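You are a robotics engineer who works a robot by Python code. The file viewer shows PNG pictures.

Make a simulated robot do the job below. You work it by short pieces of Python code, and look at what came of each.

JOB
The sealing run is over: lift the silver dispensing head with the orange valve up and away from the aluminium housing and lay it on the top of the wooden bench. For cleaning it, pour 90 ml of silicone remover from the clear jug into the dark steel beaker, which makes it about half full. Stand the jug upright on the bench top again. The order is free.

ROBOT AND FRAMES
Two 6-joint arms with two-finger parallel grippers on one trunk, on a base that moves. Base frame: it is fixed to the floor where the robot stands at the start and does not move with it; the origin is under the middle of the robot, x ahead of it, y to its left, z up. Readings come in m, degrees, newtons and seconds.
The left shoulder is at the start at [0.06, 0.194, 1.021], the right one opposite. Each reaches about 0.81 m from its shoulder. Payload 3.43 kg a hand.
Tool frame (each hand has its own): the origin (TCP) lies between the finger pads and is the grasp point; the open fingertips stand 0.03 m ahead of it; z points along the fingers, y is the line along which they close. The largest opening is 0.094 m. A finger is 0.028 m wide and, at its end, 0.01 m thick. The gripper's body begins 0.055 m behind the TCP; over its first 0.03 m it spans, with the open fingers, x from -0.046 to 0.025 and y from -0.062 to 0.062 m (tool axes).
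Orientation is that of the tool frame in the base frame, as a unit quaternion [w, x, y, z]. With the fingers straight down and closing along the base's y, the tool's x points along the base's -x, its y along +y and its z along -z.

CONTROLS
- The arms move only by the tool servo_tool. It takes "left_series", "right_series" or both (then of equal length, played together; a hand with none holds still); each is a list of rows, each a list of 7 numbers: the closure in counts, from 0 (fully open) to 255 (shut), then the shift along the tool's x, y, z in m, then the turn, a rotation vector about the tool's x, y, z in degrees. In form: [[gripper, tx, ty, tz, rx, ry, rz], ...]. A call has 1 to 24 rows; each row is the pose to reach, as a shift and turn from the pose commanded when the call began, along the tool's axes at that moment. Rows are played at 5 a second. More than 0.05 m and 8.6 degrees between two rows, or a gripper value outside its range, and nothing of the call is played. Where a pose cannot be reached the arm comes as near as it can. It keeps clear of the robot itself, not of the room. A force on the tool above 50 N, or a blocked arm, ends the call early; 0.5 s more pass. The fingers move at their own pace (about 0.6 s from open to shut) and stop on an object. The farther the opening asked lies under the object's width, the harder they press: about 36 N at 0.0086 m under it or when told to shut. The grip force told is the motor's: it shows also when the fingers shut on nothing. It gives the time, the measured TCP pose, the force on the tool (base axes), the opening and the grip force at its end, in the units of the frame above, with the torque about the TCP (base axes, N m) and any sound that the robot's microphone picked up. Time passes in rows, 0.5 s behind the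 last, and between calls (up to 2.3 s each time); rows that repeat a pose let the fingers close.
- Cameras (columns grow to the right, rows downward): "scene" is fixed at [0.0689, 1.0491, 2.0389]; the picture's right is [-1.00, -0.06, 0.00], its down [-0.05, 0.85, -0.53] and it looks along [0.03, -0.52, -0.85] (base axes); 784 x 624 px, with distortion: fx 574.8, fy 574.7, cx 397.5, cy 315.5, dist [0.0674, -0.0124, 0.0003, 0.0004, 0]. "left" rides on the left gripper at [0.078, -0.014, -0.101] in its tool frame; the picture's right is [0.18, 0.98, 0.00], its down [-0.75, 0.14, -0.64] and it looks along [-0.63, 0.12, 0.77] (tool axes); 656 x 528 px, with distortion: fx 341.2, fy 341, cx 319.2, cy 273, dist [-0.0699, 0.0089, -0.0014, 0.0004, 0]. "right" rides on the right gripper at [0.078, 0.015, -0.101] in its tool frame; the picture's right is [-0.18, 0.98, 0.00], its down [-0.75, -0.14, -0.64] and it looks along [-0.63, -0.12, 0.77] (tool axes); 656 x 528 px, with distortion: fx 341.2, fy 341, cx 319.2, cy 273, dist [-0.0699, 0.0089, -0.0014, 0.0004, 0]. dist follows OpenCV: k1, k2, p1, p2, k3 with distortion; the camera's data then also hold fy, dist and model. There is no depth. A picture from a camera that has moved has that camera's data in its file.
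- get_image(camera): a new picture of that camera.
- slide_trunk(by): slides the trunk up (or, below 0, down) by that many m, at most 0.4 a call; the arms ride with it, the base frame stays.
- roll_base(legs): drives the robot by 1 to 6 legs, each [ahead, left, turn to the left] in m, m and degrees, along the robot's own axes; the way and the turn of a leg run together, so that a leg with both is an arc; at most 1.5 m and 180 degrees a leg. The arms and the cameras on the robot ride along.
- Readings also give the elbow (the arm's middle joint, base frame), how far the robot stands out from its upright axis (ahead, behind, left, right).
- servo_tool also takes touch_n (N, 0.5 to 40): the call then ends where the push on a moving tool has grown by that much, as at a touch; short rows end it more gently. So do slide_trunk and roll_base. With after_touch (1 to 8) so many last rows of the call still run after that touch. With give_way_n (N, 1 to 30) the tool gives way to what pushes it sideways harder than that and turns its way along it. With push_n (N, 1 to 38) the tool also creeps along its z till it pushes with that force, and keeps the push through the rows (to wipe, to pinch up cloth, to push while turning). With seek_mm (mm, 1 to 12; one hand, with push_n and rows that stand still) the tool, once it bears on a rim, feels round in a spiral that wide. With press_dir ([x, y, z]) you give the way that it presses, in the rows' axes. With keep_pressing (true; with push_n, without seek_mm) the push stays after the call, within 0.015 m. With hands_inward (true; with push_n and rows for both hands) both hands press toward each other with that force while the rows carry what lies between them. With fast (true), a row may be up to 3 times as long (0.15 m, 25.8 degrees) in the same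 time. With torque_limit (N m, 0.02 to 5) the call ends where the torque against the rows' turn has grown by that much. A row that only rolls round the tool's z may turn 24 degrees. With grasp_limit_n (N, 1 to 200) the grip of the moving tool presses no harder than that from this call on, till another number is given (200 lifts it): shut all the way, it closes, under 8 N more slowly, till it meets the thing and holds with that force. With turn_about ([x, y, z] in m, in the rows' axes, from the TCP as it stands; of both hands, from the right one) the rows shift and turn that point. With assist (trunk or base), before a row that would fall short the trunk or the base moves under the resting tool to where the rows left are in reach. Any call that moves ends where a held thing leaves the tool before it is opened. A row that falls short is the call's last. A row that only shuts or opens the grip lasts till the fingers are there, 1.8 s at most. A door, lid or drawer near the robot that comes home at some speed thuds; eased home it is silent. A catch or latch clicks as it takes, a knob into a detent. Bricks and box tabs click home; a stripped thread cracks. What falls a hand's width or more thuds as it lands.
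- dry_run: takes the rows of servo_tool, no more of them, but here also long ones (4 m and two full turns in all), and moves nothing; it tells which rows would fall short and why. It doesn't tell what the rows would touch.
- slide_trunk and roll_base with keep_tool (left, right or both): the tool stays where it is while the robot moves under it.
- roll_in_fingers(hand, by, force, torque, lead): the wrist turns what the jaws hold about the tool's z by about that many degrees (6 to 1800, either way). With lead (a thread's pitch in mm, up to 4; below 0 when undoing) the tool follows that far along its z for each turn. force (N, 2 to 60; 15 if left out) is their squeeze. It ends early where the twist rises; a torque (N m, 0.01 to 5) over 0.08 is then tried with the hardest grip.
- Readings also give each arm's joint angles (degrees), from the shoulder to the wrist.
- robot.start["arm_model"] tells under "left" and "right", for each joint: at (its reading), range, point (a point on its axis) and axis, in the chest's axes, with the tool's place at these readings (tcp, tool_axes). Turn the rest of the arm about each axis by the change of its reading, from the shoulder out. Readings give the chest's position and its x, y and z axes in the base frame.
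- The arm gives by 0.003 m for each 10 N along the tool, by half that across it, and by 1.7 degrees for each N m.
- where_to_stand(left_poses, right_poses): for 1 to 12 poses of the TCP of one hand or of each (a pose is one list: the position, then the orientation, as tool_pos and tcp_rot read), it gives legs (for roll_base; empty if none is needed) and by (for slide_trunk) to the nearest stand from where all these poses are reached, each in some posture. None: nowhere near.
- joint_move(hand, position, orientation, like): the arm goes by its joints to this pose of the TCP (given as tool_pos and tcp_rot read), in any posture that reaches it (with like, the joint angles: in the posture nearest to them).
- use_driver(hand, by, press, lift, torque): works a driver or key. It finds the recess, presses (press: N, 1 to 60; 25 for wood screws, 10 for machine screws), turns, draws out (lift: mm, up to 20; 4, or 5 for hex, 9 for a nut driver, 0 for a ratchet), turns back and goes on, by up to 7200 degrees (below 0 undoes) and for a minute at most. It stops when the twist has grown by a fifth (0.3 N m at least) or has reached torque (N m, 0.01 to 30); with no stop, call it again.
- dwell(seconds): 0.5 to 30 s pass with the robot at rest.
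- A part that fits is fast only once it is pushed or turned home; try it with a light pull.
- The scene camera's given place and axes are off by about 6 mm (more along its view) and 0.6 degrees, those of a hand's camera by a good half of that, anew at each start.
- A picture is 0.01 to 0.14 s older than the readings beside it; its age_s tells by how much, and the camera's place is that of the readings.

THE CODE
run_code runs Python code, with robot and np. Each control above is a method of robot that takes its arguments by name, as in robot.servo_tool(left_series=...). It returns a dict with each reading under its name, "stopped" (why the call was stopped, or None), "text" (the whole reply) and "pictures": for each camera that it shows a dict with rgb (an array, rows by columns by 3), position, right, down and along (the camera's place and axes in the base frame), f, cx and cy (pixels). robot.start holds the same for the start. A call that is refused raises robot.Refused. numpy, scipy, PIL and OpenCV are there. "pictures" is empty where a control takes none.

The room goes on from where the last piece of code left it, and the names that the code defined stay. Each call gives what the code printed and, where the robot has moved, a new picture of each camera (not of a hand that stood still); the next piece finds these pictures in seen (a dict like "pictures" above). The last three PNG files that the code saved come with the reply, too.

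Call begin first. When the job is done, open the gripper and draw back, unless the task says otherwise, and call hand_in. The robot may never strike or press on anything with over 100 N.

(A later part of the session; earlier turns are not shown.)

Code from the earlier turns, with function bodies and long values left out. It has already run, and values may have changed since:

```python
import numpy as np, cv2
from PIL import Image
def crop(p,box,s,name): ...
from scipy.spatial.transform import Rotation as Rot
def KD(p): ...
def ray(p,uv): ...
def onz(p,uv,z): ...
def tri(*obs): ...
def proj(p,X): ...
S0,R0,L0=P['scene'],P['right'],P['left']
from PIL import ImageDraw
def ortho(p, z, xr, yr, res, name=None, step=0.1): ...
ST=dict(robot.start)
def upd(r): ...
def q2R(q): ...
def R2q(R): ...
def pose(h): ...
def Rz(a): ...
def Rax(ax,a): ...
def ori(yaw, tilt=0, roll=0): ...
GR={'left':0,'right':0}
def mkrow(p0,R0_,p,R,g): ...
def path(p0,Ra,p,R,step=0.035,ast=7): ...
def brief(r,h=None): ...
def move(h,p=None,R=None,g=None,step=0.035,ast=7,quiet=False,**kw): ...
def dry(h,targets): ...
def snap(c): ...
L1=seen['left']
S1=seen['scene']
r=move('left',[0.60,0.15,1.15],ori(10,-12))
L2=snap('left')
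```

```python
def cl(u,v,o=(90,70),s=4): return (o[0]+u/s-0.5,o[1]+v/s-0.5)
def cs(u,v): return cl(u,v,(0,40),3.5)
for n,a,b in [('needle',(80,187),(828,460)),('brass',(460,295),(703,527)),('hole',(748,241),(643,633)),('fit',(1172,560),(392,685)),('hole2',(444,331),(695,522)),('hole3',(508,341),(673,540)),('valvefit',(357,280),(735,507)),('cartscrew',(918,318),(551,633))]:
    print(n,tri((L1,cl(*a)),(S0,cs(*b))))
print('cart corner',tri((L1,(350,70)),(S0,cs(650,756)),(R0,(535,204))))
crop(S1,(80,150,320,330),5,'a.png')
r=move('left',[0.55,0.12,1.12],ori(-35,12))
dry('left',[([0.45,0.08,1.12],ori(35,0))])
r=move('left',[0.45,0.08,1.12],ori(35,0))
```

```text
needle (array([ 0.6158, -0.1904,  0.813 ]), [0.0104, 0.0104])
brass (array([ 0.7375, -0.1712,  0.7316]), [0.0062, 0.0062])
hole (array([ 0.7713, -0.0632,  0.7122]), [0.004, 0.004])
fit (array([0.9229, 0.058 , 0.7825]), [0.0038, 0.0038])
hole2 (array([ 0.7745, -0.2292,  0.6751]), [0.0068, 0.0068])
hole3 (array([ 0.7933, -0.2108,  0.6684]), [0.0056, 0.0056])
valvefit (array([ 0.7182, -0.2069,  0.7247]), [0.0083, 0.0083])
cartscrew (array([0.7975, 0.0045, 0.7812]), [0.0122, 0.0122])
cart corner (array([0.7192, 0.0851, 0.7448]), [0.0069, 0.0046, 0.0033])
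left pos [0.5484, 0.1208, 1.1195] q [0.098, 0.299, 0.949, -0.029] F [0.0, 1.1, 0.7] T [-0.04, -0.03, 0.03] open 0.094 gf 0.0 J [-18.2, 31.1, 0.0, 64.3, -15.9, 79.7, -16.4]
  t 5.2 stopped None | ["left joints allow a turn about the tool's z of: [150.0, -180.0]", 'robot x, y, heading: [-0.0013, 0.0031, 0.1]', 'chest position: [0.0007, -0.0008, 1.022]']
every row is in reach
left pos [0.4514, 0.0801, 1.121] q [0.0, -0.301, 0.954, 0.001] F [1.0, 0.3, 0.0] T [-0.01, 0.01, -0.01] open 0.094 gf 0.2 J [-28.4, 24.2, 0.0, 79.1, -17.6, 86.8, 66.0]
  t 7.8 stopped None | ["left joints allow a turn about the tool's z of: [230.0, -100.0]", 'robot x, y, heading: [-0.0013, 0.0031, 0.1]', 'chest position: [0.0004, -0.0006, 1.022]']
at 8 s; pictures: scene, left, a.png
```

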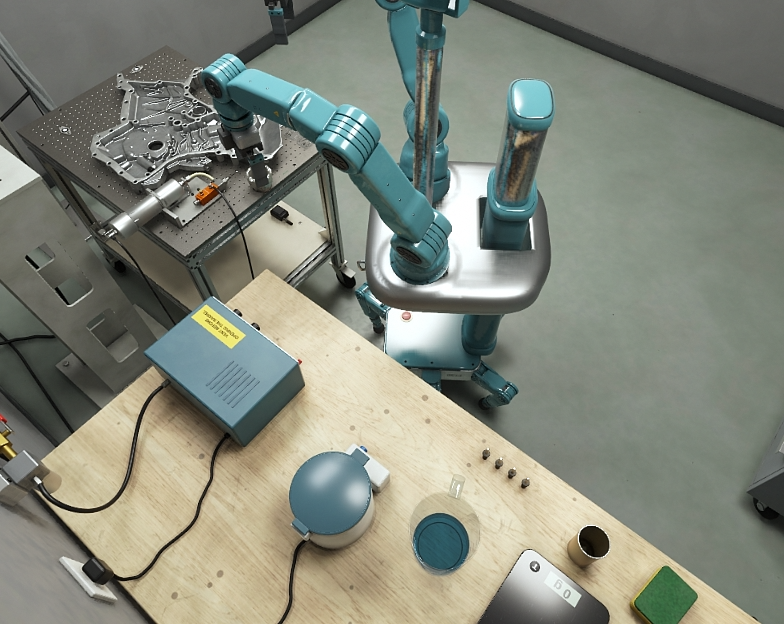

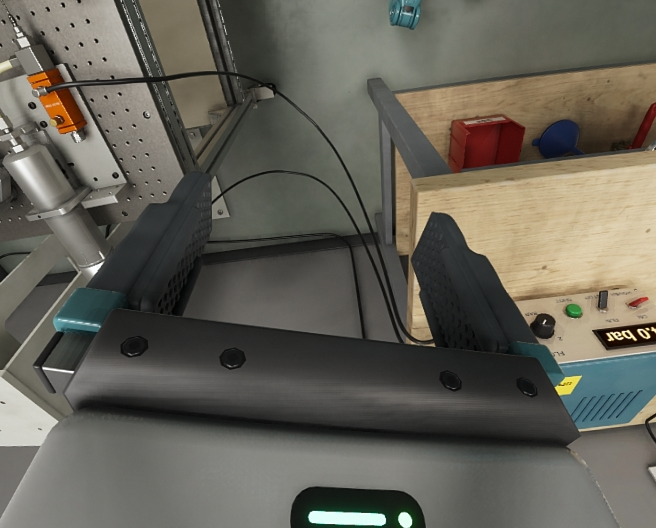

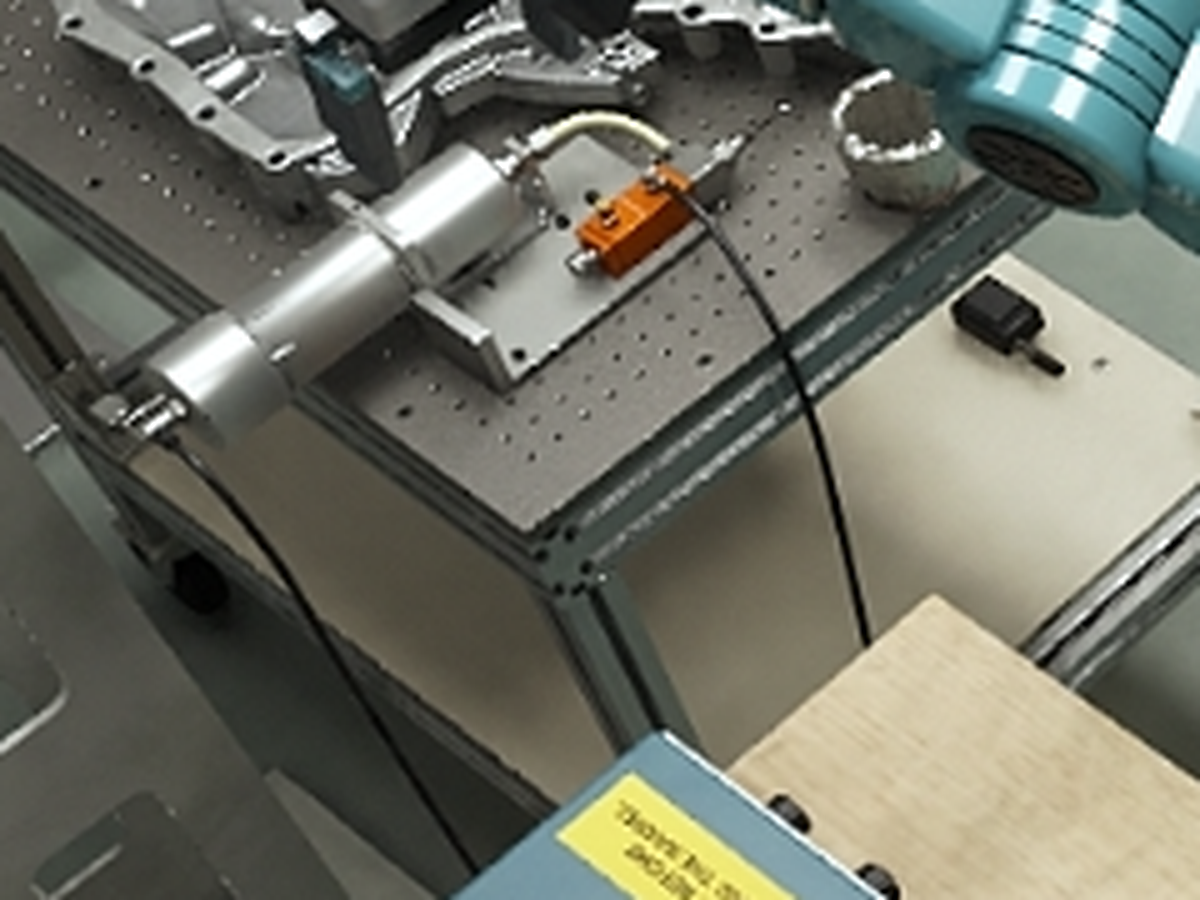

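```python
L3=seen['left']
crop(L3,(0,0,200,290),4,'a.png')
dry('left',[([0.55,0.2,1.12],ori(60,5))])
r=move('left',[0.55,0.2,1.12],ori(60,5))
L4=snap('left')
```

```text
every row is in reach
left pos [0.5479, 0.2005, 1.1184] q [0.035, -0.498, 0.866, 0.019] F [-0.1, 0.0, -1.1] T [0.0, -0.01, -0.01] open 0.094 gf 0.0 J [-13.0, 34.9, 0.0, 54.4, -23.9, 93.6, 71.5]
  t 9.4 stopped None | ["left joints allow a turn about the tool's z of: [240.0, -100.0]", 'robot x, y, heading: [-0.0013, 0.0031, 0.1]', 'chest position: [0.0006, -0.0009, 1.022]']
at 9 s; pictures: scene, left, a.png
```

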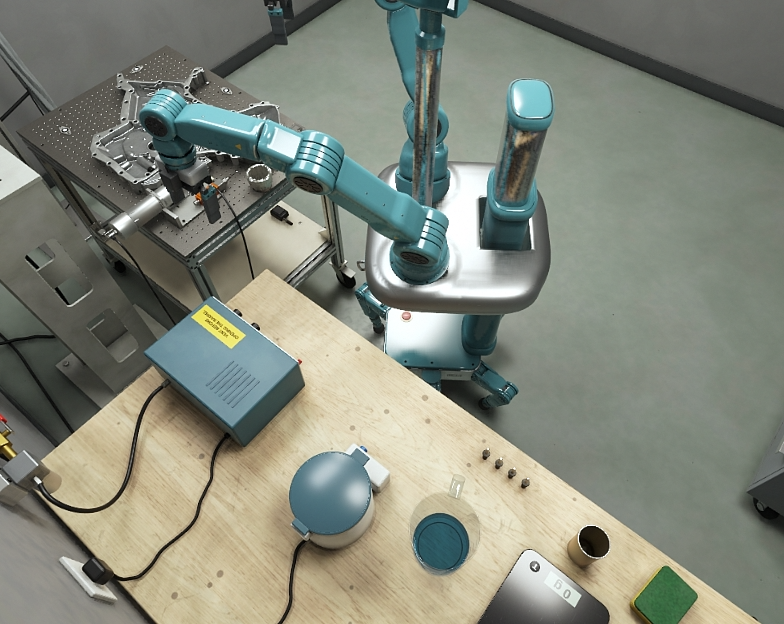

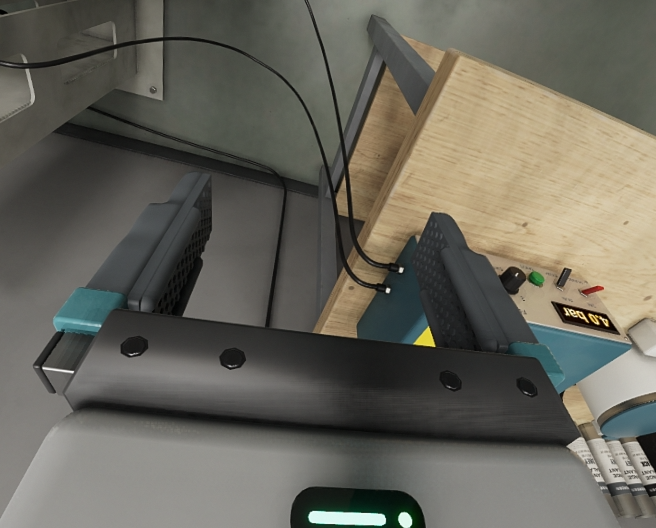

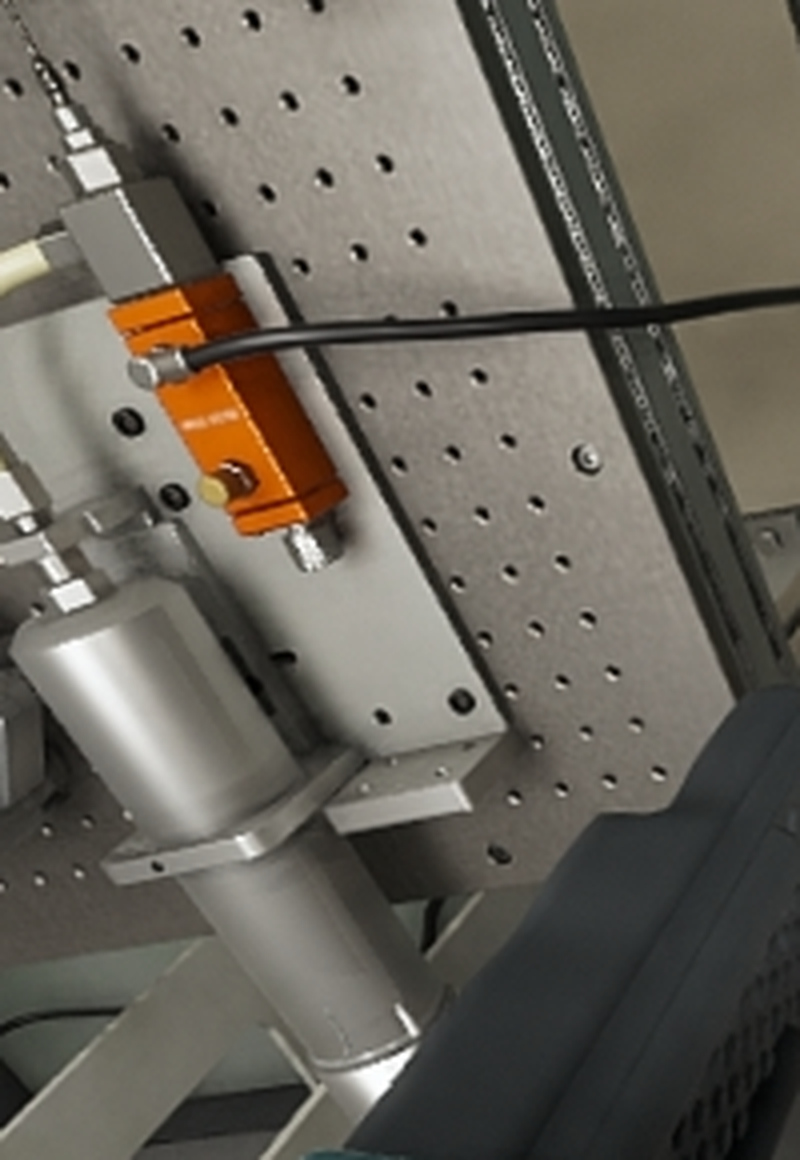

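```python
def c3(u,v): return cl(u,v,(0,0),4)
C0=np.array([0.452,0.200]); 
print('bench corner',tri((L3,(412,180)),(L4,(451,48)),(S0,(267,269))))
e1=onz(S0,(267,269),0.855);e2=onz(S0,(757,622),0.855);print(e1,e2,np.degrees(np.arctan2(*(e2-e1)[1::-1])))
TH=np.degrees(np.arctan2(*(e2-e1)[1::-1]))
U=np.array([np.cos(np.radians(TH)),np.sin(np.radians(TH)),0]);V=np.array([U[1],-U[0],0]);C3=np.array([e1[0],e1[1],0])
def uv(p): p=np.array(p,float)-C3; return np.array([p@U,p@V,p[2]])
def W(u,v,z): return C3+u*U+v*V+np.array([0,0,z])
for n,a,b in [('brass',(460,295),(212,490)),('hole',(748,241),(461,700)),('hole2',(444,331),(127,421)),('hole3',(508,341),(174,496)),('valvefit',(357,280),(141,372)),('cartscrew',(918,318),(498,853)),('clampcorner',(742,487),(247,848)),('clamphole',(735,566),(157,866)),('flange',(808,295),(468,805)),('platecorner',(332,146),(262,255)),('platecorner2',(788,218),(503,730))]:
    x,e=tri((L1,cl(*a)),(L3,c3(*b)));print(n,x,e,uv(x))
x,e=tri((L1,cl(80,187)),(R0,(370.5,195)),(S0,(236.6,171.4)));print('needle',x,e,uv(x))
x,e=tri((L1,(383,210)),(S0,cs(392,685)));print('capfit',x,e,uv(x))
for n,a,b in [('green',(573,311),(536,278)),('knob',(543,326),(511,281))]:
    x,e=tri((L3,a),(L4,b));print(n,x,e,uv(x))
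for n,a in [('h1',(400,269)),('h2',(388,290)),('boxfoot',(414,237))]:
    o,d=ray(L4,a)
    for uu in (0.04,0.05,0.06):
        t=(uu-uv(o)[0])/(d@U);print(n,uv(o+t*d))
print(uv(onz(L4,(414,237),0.86)))
def orthoB(p,z,ur,vr,res,name=None,step=0.05):
    # image: up=+v, left=+u
    vs=np.arange(vr[1],vr[0],-res); us=np.arange(ur[1],ur[0],-res)
    Vv,Uu=np.meshgrid(vs,us,indexing='ij')
    pts=C3+Uu.reshape(-1,1)*U+Vv.reshape(-1,1)*V+np.array([0,0,z])
    R=np.array([p['right'],p['down'],p['along']]);c=(pts-np.array(p['position']))@R.T
    K,D=KD(p);x=c[:,0]/c[:,2];y=c[:,1]/c[:,2];r2=x*x+y*y
    rad=1+D[0]*r2+D[1]*r2*r2
    xd=x*rad+2*D[2]*x*y+D[3]*(r2+2*x*x);yd=y*rad+D[2]*(r2+2*y*y)+2*D[3]*x*y
    u=K[0,0]*xd+K[0,2];v=K[1,1]*yd+K[1,2];bad=(c[:,2]<=0)|(r2>2.5);u[bad]=-10
    im=cv2.remap(np.ascontiguousarray(p['rgb']),u.reshape(Uu.shape).astype('f4'),v.reshape(Uu.shape).astype('f4'),cv2.INTER_CUBIC)
    im=Image.fromarray(im);d=ImageDraw.Draw(im,'RGBA')
    if step:
      for g in np.arange(np.ceil(vr[0]/step)*step,vr[1],step):
        r=(vr[1]-g)/res;d.line([(0,r),(im.width,r)],fill=(255,0,0,70));d.text((2,r),'v%.2f'%g,fill=(0,0,255))
      for g in np.arange(np.ceil(ur[0]/step)*step,ur[1],step):
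        cc=(ur[1]-g)/res;d.line([(cc,0),(cc,im.height)],fill=(255,0,0,70));d.text((cc,2),'u%.2f'%g,fill=(0,0,255))
    if name: im.save(name)
    return im
orthoB(S0,0.855,(-0.15,1.25),(-0.2,0.7),0.001,'a.png',0.1)
orthoB(L1,0.79,(-0.6,-0.2),(-0.32,0.22),0.0005,'b.png')
orthoB(S0,0.79,(-0.6,-0.2),(-0.32,0.22),0.0005,'c.png')
```

```text
bench corner (array([0.4392, 0.212 , 0.8718]), [0.0046, 0.0022, 0.006])
[0.4507 0.2007 0.855 ] [-0.5607  0.9186  0.855 ] 144.63350886302757
brass [ 0.6987 -0.1202  0.8101] [0.0013, 0.0013] [-0.388  -0.1182  0.8101]
hole [ 0.7411 -0.0402  0.7674] [0.0012, 0.0012] [-0.3763 -0.0284  0.7674]
hole2 [ 0.7257 -0.1633  0.7702] [0.0015, 0.0015] [-0.435  -0.1377  0.7702]
hole3 [ 0.7389 -0.1431  0.7707] [0.0013, 0.0013] [-0.434  -0.1136  0.7707]
valvefit [ 0.6796 -0.1482  0.8104] [0.0012, 0.0012] [-0.3886 -0.152   0.8104]
cartscrew [ 0.7987 -0.002   0.7581] [0.0016, 0.0016] [-0.4011  0.0361  0.7581]
clampcorner [ 0.788 -0.06   0.838] [0.0016, 0.0016] [-0.426  -0.0174  0.838 ]
clamphole [ 0.8192 -0.0813  0.8377] [0.0008, 0.0008] [-0.4637 -0.0167  0.8377]
flange [ 0.748  -0.0159  0.8047] [0.0012, 0.0012] [-0.3678 -0.0046  0.8047]
platecorner [ 0.6521 -0.1519  0.7649] [0.0004, 0.0004] [-0.3683 -0.171   0.7649]
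platecorner2 [ 0.7387 -0.0229  0.7695] [0.002, 0.002] [-0.3643 -0.0157  0.7695]
needle [ 0.6298 -0.2309  0.7705] [0.0114, 0.0024, 0.0116] [-0.3959 -0.2483  0.7705]
capfit [0.9222 0.059  0.7842] [0.0042, 0.0042] [-0.4665  0.1573  0.7842]
green [0.3796 0.4581 0.9393] [0.0003, 0.0003] [0.207  0.1687 0.9393]
knob [0.4165 0.4272 0.9603] [0.001, 0.001] [0.1589 0.1649 0.9603]
h1 [0.04   0.1863 0.957 ]
h1 [0.05   0.2013 0.939 ]
h1 [0.06   0.2162 0.921 ]
h2 [0.04   0.2175 0.9589]
h2 [0.05   0.2346 0.9411]
h2 [0.06   0.2518 0.9232]
boxfoot [0.04   0.1506 0.9472]
boxfoot [0.05   0.163  0.9285]
boxfoot [0.06   0.1754 0.9098]
[0.0867 0.2086 0.86  ]
at 9 s; pictures: a.png, b.png, c.png
```

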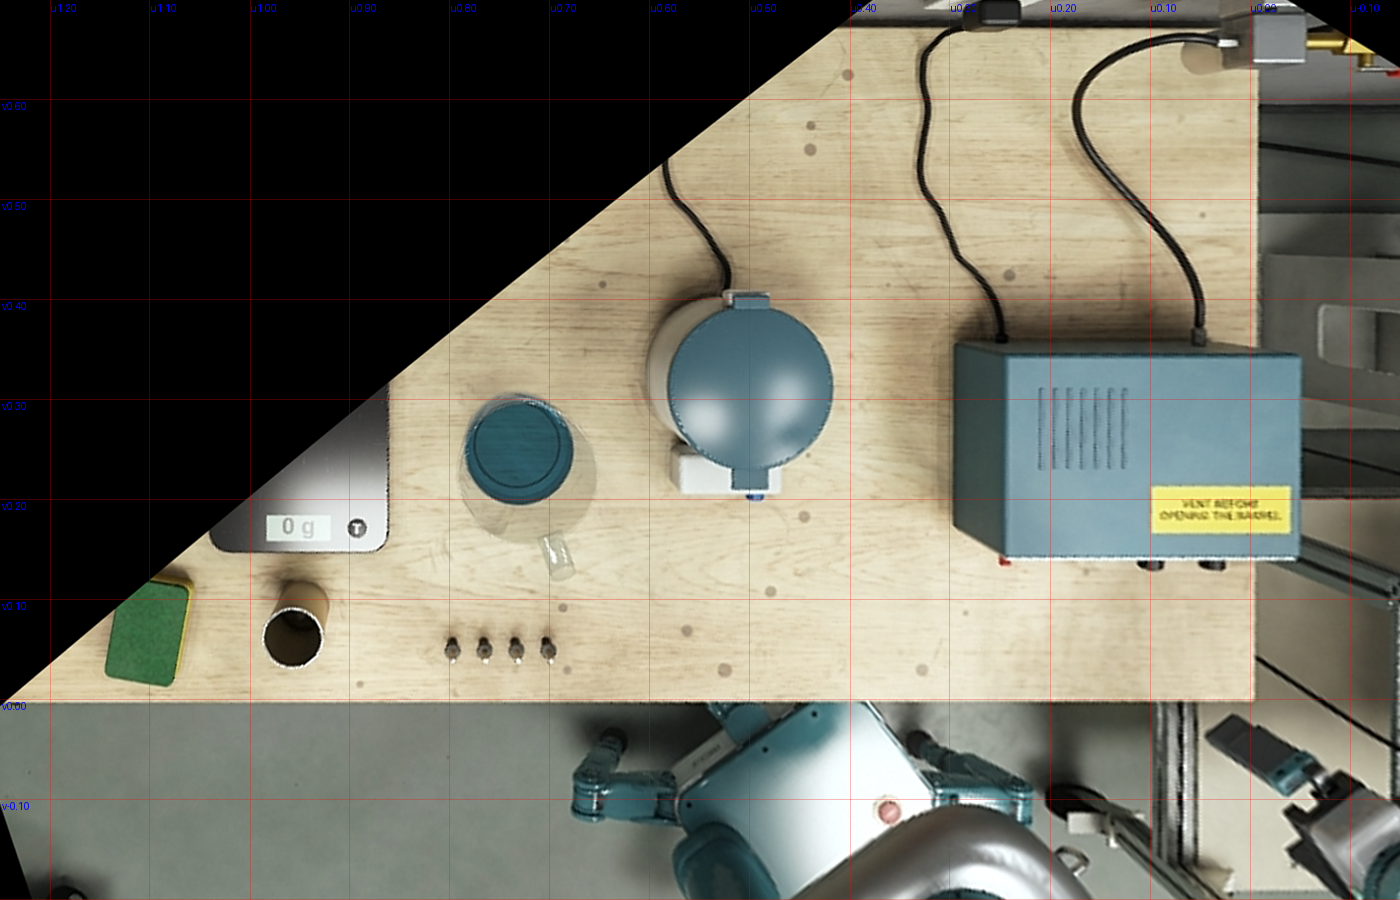

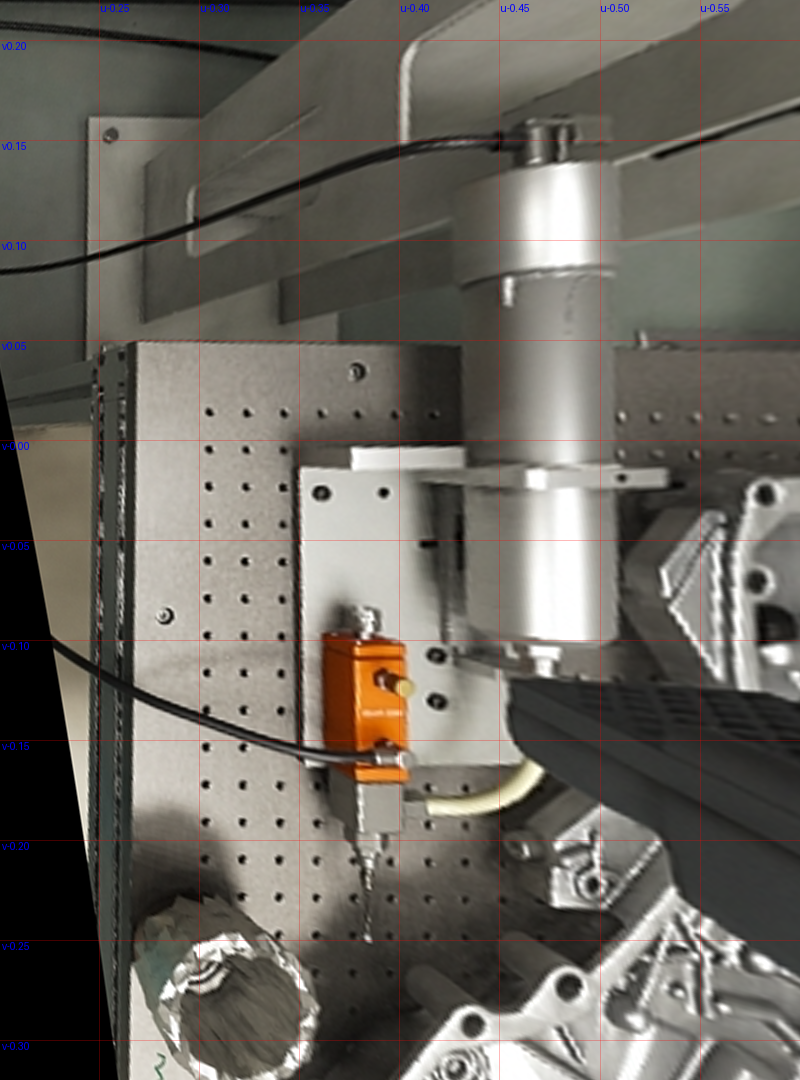

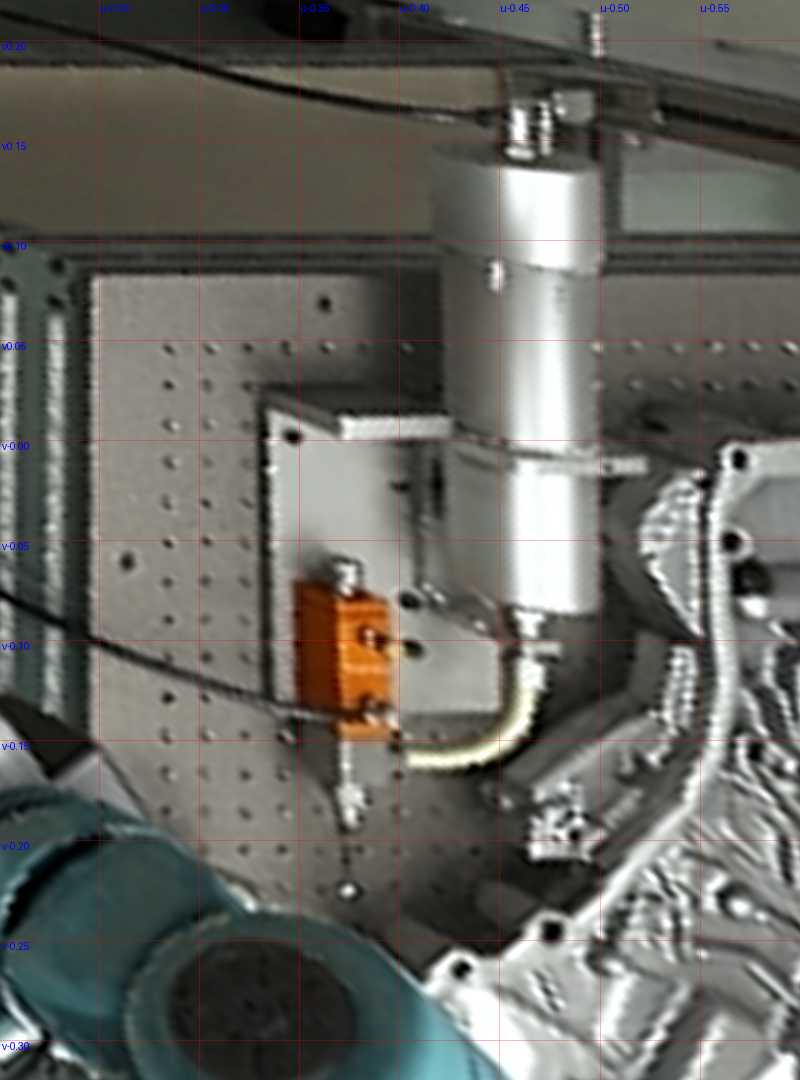

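```python
print('caster',uv(onz(L3,(405,28),0.08)), 'benchleg',uv(onz(L3,(372,80),0.0)),'cartwheel',uv(onz(L3,(274,92),0.04)))
print('scene casters',[onz(S0,a,0.05) for a in [(487,404),(378,328)]], 'cart caster',uv(onz(S0,(347,281),0.05)))
r=move('left',[0.36,0.25,1.22],ori(0,0))
def drive(legs,**kw):
    r=upd(robot.roll_base(legs=legs,**kw)); print(r['stopped'],r['robot x, y, heading'],uv(list(r['robot x, y, heading'][:2])+[0])[:2],r['stands out'],[l for l in r['text'].split('\n') if not l.startswith(('left_','right_','time_s','chest','stands out','trunk travel','robot x'))]); return r
r=drive([[-0.058,-0.082,0],[0,0,54.5]])
```

```text
caster [ 0.1687 -0.0748  0.08  ] benchleg [0.0766 0.0611 0.    ] cartwheel [-0.2369  0.0392  0.04  ]
scene casters [array([-0.2122,  0.1886,  0.05  ]), array([ 0.2157, -0.1128,  0.05  ])] cart caster [-0.239  -0.4867  0.05  ]
left pos [0.3597, 0.2493, 1.2183] q [0.001, 0.0, 1.0, 0.003] F [-1.0, -1.2, -0.2] T [-0.03, 0.02, 0.02] open 0.094 gf 0.1 J [-16.3, 0.7, 0.0, 80.3, -20.2, 103.8, 12.1]
  t 11.9 stopped None | ["left joints allow a turn about the tool's z of: [180.0, -160.0]", 'robot x, y, heading: [-0.0013, 0.0031, 0.1]', 'chest position: [0.0006, -0.0009, 1.022]']
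None [-0.054, -0.0791, 54.7] [ 0.2496 -0.5203] [0.457, 0.309, 0.36, 0.356] []
at 20 s; pictures: scene, right, left
```

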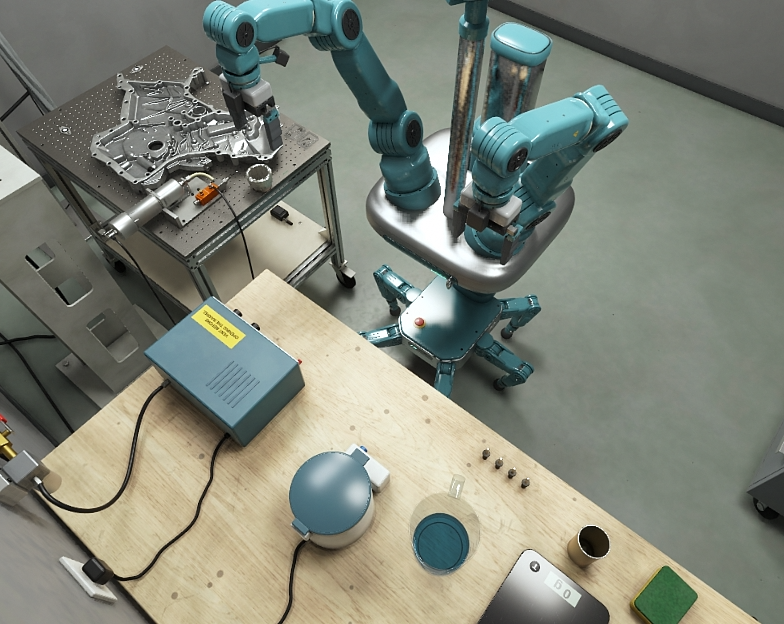

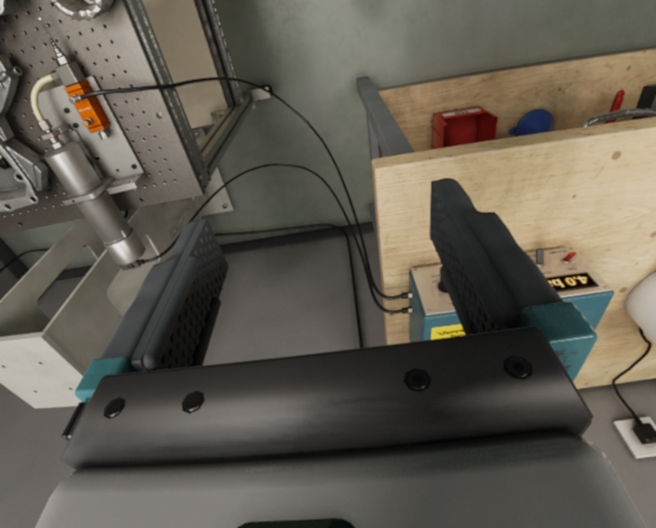

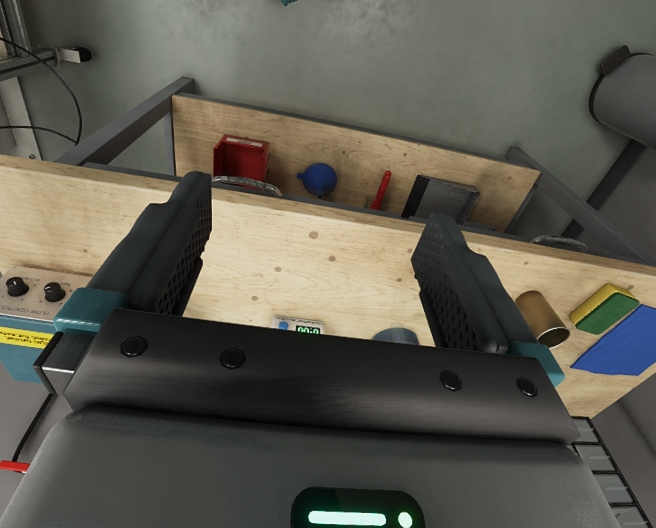

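```python
L5=seen['left'];R5=seen['right']
YB=TH-90
print(YB,uv(pose('left')[0]),uv(pose('right')[0]))
dry('left',[(W(0.65,-0.02,1.2),ori(YB+10,30))])
r=move('left',W(0.65,-0.02,1.2),ori(YB+10,30))
L6=snap('left')
crop(L6,(0,0,656,350),2,'a.png')
dry('left',[(W(0.45,0.05,1.2),ori(YB+25,25))])
r=move('left',W(0.45,0.05,1.2),ori(YB+25,25))
L7=snap('left')
crop(L7,(0,0,656,350),2,'b.png')
```

```text
54.63350886302757 [ 0.5002 -0.1643  1.2198] [-0.0327 -0.1142  1.2284]
every row is in reach
left pos [-0.09, 0.5621, 1.2021] q [0.217, -0.515, 0.817, 0.137] F [0.1, 0.1, 0.3] T [-0.01, 0.0, -0.02] open 0.094 gf 0.1 J [8.9, 8.2, 0.0, 70.4, -18.9, 67.8, -2.4]
  t 22.1 stopped None | ["left joints allow a turn about the tool's z of: [170.0, -170.0]", 'robot x, y, heading: [-0.054, -0.0791, 54.7]', 'chest position: [-0.057, -0.0819, 1.0227]']
every row is in reach
left pos [0.1119, 0.5013, 1.1966] q [0.168, -0.624, 0.75, 0.142] F [1.0, -0.2, 0.5] T [0.0, -0.02, -0.01] open 0.094 gf 0.1 J [-19.5, 28.7, 0.0, 55.4, -36.1, 83.0, 40.7]
  t 24.0 stopped None | ["left joints allow a turn about the tool's z of: [210.0, -130.0]", 'robot x, y, heading: [-0.0541, -0.0791, 54.7]', 'chest position: [-0.057, -0.0815, 1.0227]']
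at 24 s; pictures: scene, left, a.png, b.png
```

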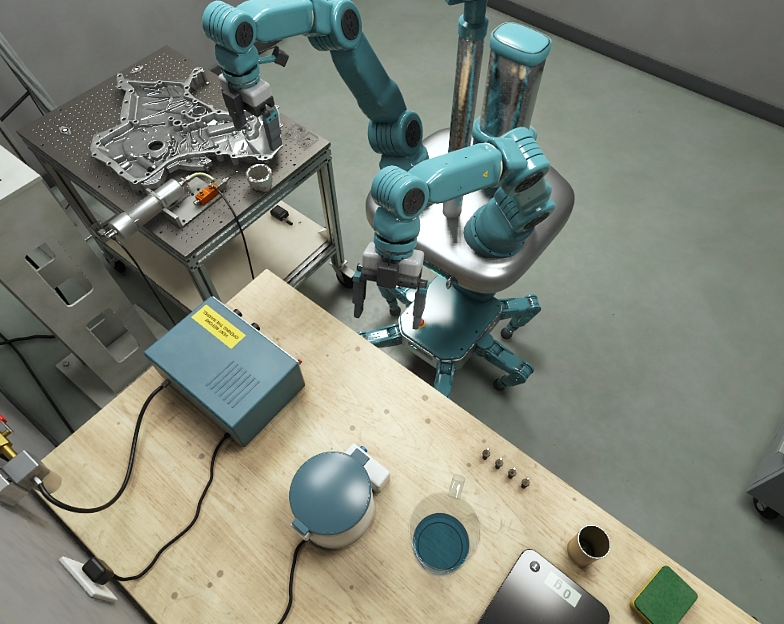

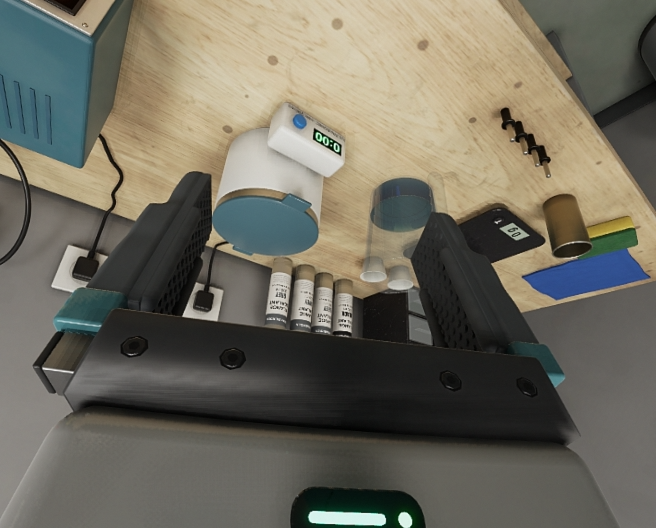

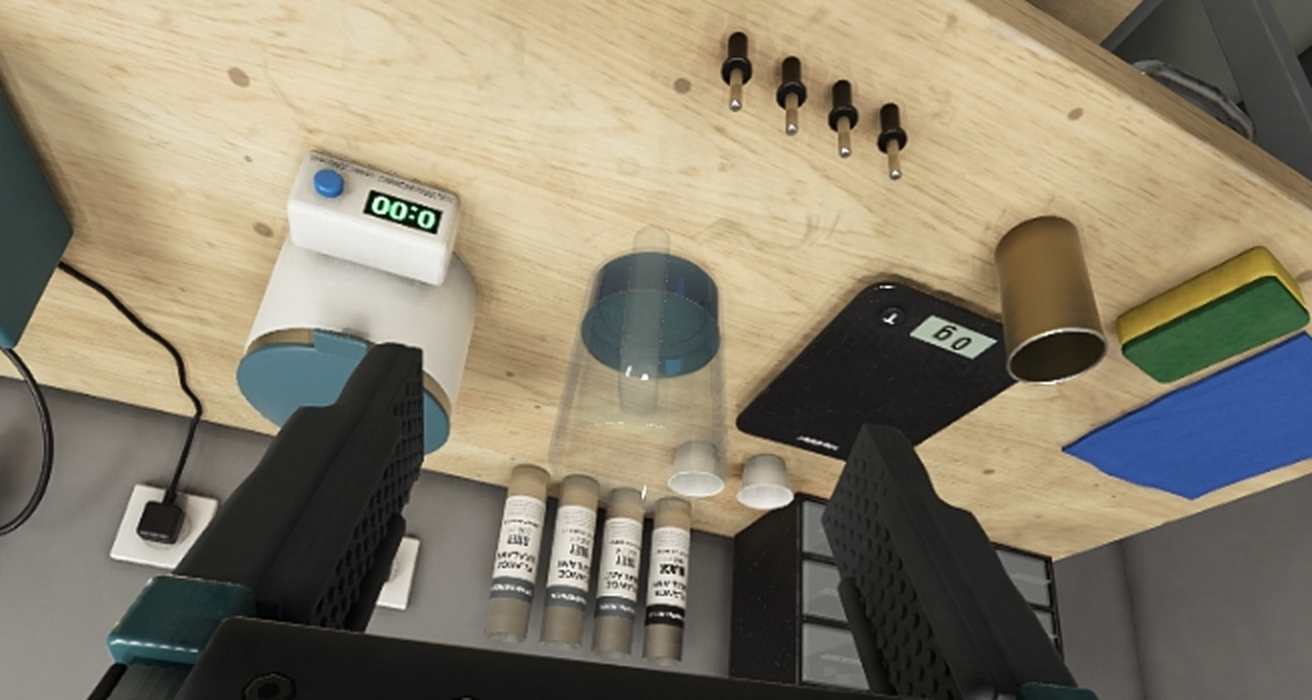

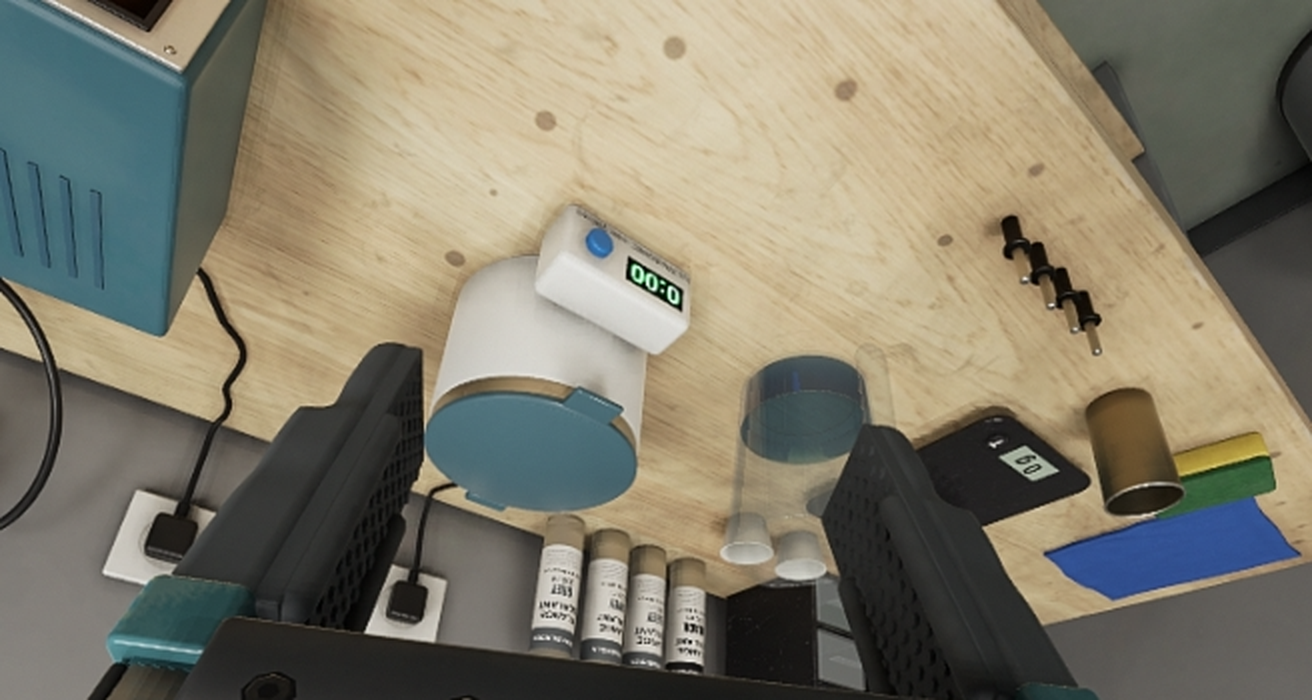

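```python
def c2(u,v): return cl(u,v,(0,0),2)
for a,b in [((238,77),(545,120)),((248,158),(493,192)),((262,229),(454,258)),((682,85),(945,240)),((1075,114),(1197,325)),((895,176),(1096,352)),((736,107),(1025,281)),((328,186),(599,244)),((893,317),(995,442))]:
    x,e=tri((L6,c2(*a)),(L7,c2(*b)));print(uv(x),e,proj(S0,x))
x,e=tri((L6,c2(238,77)),(L7,c2(545,120)),(L5,(254,298)));print(uv(x),e)
orthoB(L6,0.90,(0.2,1.25),(-0.1,0.7),0.001,'a.png',0.1)
orthoB(S0,0.90,(-0.15,1.25),(-0.2,0.7),0.001,'b.png',0.1)
orthoB(R5,0.90,(-0.6,0.6),(-0.3,0.5),0.001,'c.png',0.1)
```

```text
[0.4533 0.1819 0.9038] [0.0011, 0.0011] [[353.5588 420.5095]]
[0.4493 0.2406 0.9032] [0.001, 0.001] [[333.1069 440.8626]]
[0.4489 0.3028 0.9039] [0.0011, 0.0011] [[311.8402 464.3576]]
[0.6846 0.1    0.8993] [0.001, 0.001] [[467.3365 459.7068]]
[0.8824 0.0306 0.8944] [0.0013, 0.0013] [[571.885  496.8657]]
[0.7928 0.0703 0.9451] [0.0014, 0.0014] [[525.9262 475.715 ]]
[0.7021 0.068  0.9475] [0.0012, 0.0012] [[486.6737 444.9519]]
[0.5084 0.2101 0.9343] [0.0017, 0.0017] [[364.1369 441.8372]]
[0.8843 0.1874 0.9137] [0.0016, 0.0016] [[532.1085 564.44  ]]
[0.4529 0.1821 0.9033] [0.0014, 0.001, 0.0008]
at 24 s; pictures: a.png, b.png, c.png
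```

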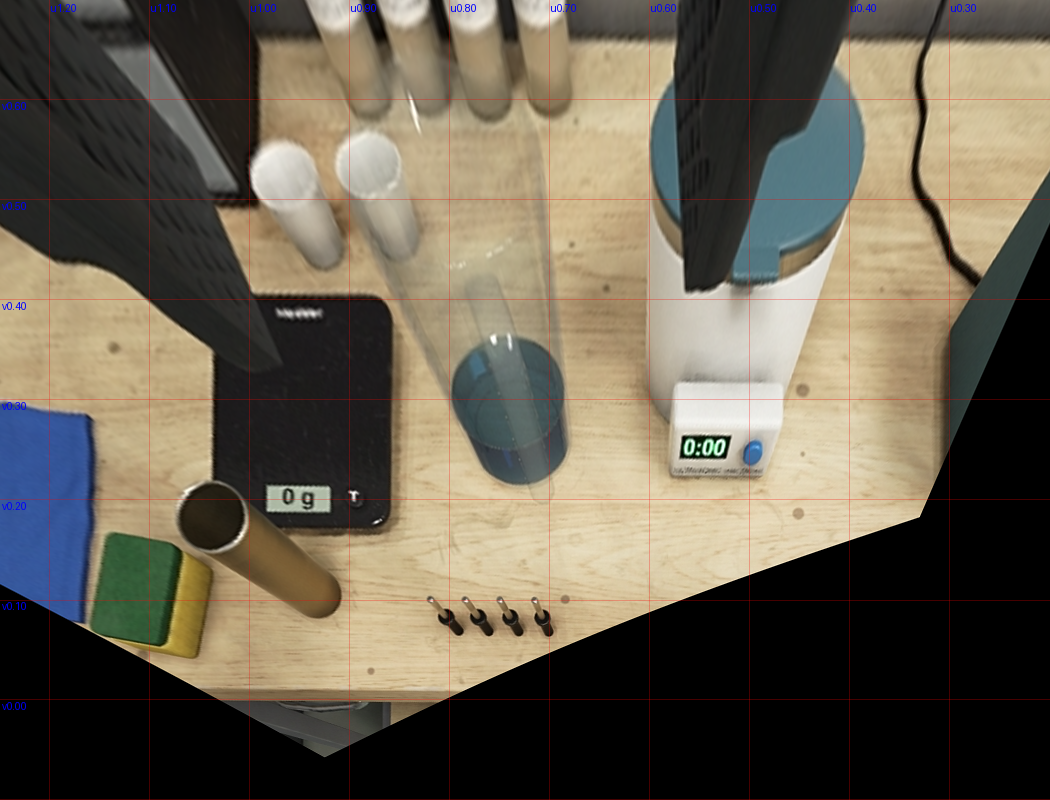

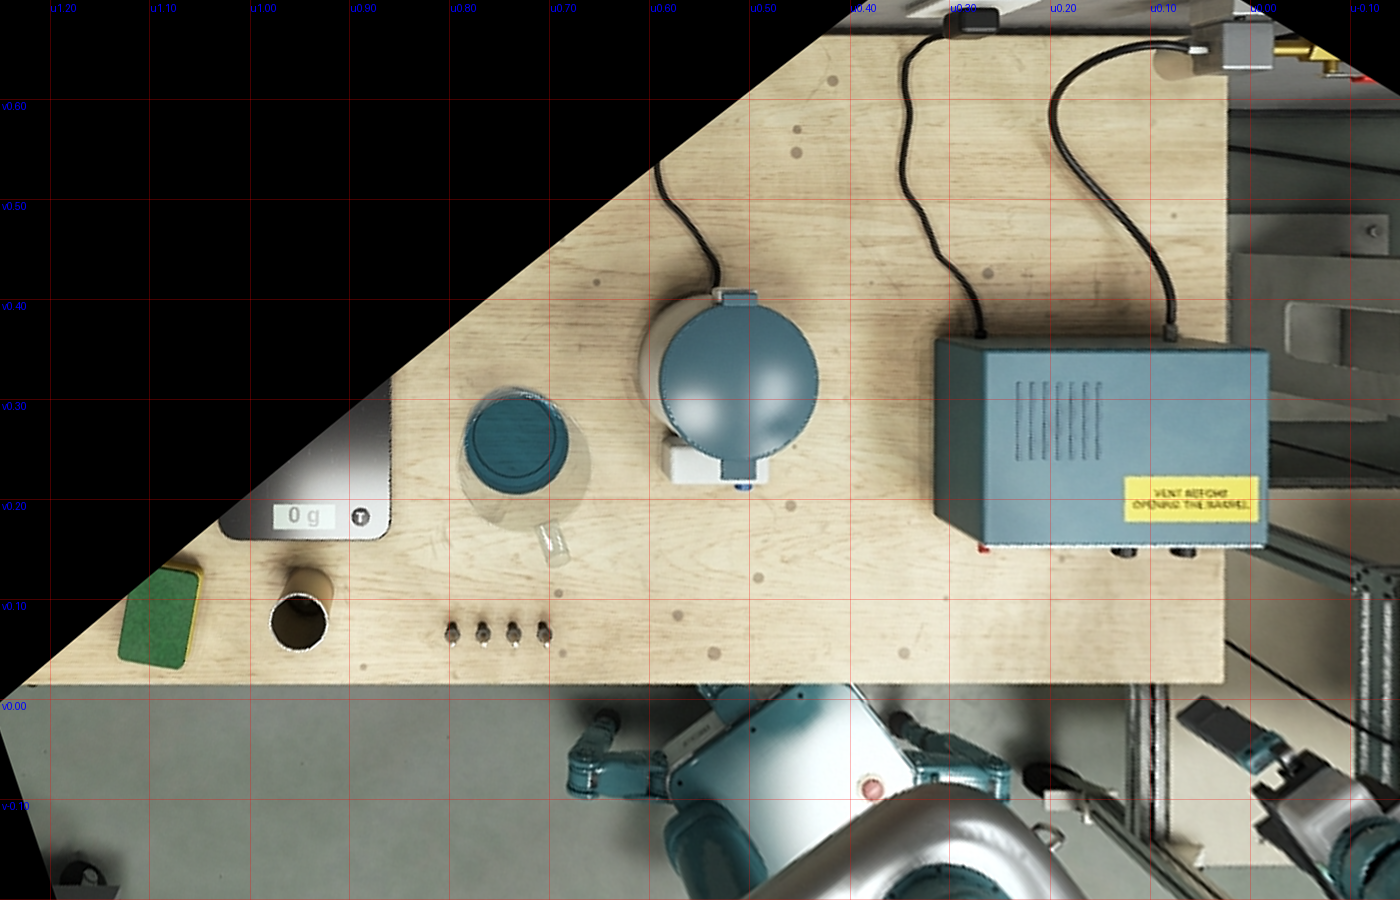

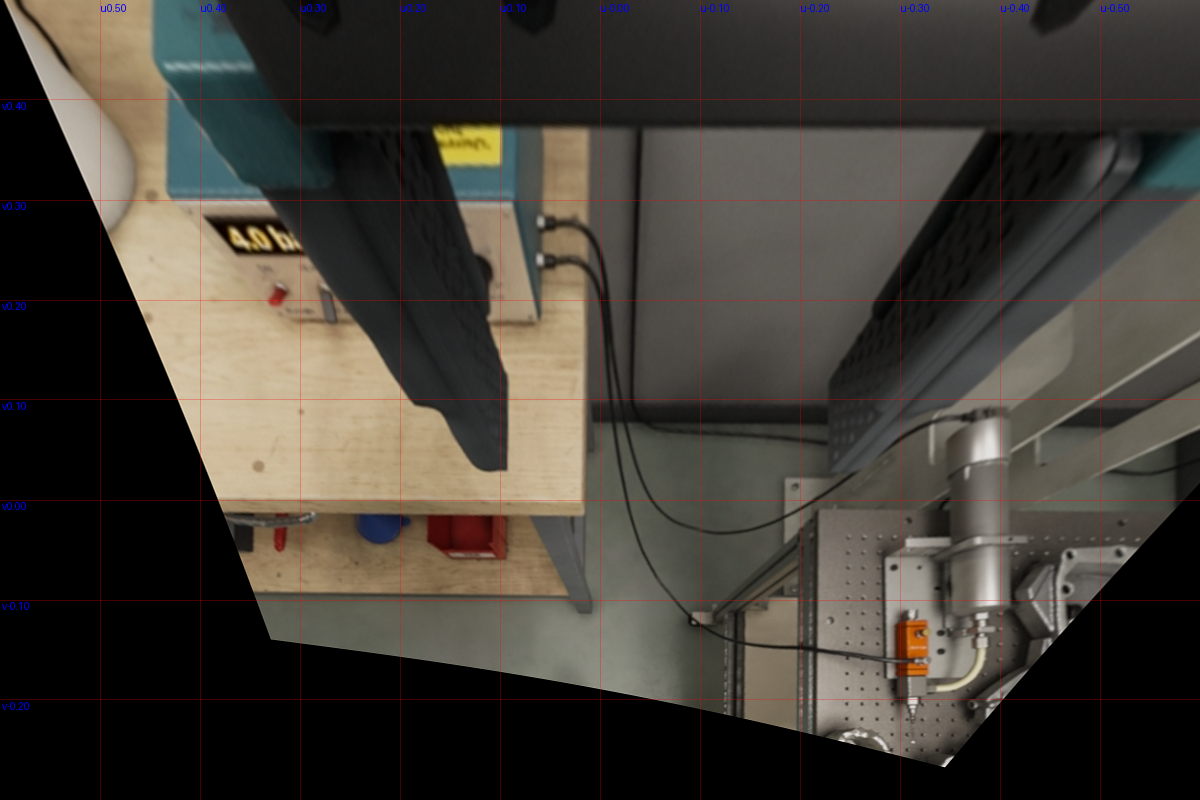

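```python
for a in [(445,392),(362,340),(385,275),(515,378),(530,305)]: print('leg',uv(onz(seen['scene'],a,0.15)))
x,e=tri((S0,(42,176)),(R5,(40,407)));print('pedestal',uv(x),e)
x,e=tri((S0,(42,176)),(R5,(44,342)));print('pedestal',uv(x),e)
r=move('left',W(0.58,-0.2,1.22),ori(YB,0))
def goto_base(u,v,hd=None,**kw):
    x,y,h=ST['robot x, y, heading']; d=Rz(h).T@(W(u,v,0)-np.array([x,y,0]))
    legs=[[float(d[0]),float(d[1]),0]]
    if hd is not None and abs(hd-h)>0.5: legs.append([0,0,float(hd-h)])
    return drive(legs,**kw)
r=goto_base(0.19,-0.42)
dry('right',[(W(-0.3,-0.1,1.1),ori(YB,0)),(W(-0.455,-0.055,1.0),ori(YB,0)),(W(-0.455,-0.055,0.81),ori(YB,0)),(W(-0.455,-0.055,1.05),ori(YB,0))])
```

```text
leg [ 0.4053 -0.2945  0.15  ]
leg [ 0.0365 -0.2704  0.15  ]
leg [-0.0867 -0.5567  0.15  ]
leg [ 0.5691 -0.497   0.15  ]
leg [ 0.4449 -0.7986  0.15  ]
pedestal [-0.503   0.1989  1.0587] [0.0365, 0.0365]
pedestal [-0.5978  0.1842  0.9501] [0.0085, 0.0085]
left pos [-0.1357, 0.3703, 1.2183] q [0.001, -0.457, 0.889, -0.002] F [0.0, 0.3, 0.0] T [-0.01, 0.03, 0.0] open 0.094 gf 0.1 J [-2.6, -6.8, 0.0, 82.6, -20.3, 104.1, -2.4]
  t 26.4 stopped None | ["left joints allow a turn about the tool's z of: [170.0, -170.0]", 'robot x, y, heading: [-0.054, -0.079, 54.7]', 'chest position: [-0.0575, -0.0805, 1.0234]']
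None [0.0453, -0.0389, 54.5] [ 0.1919 -0.4301] [0.458, 0.305, 0.389, 0.355] []
every row is in reach
at 29 s; pictures: scene, right, left
```

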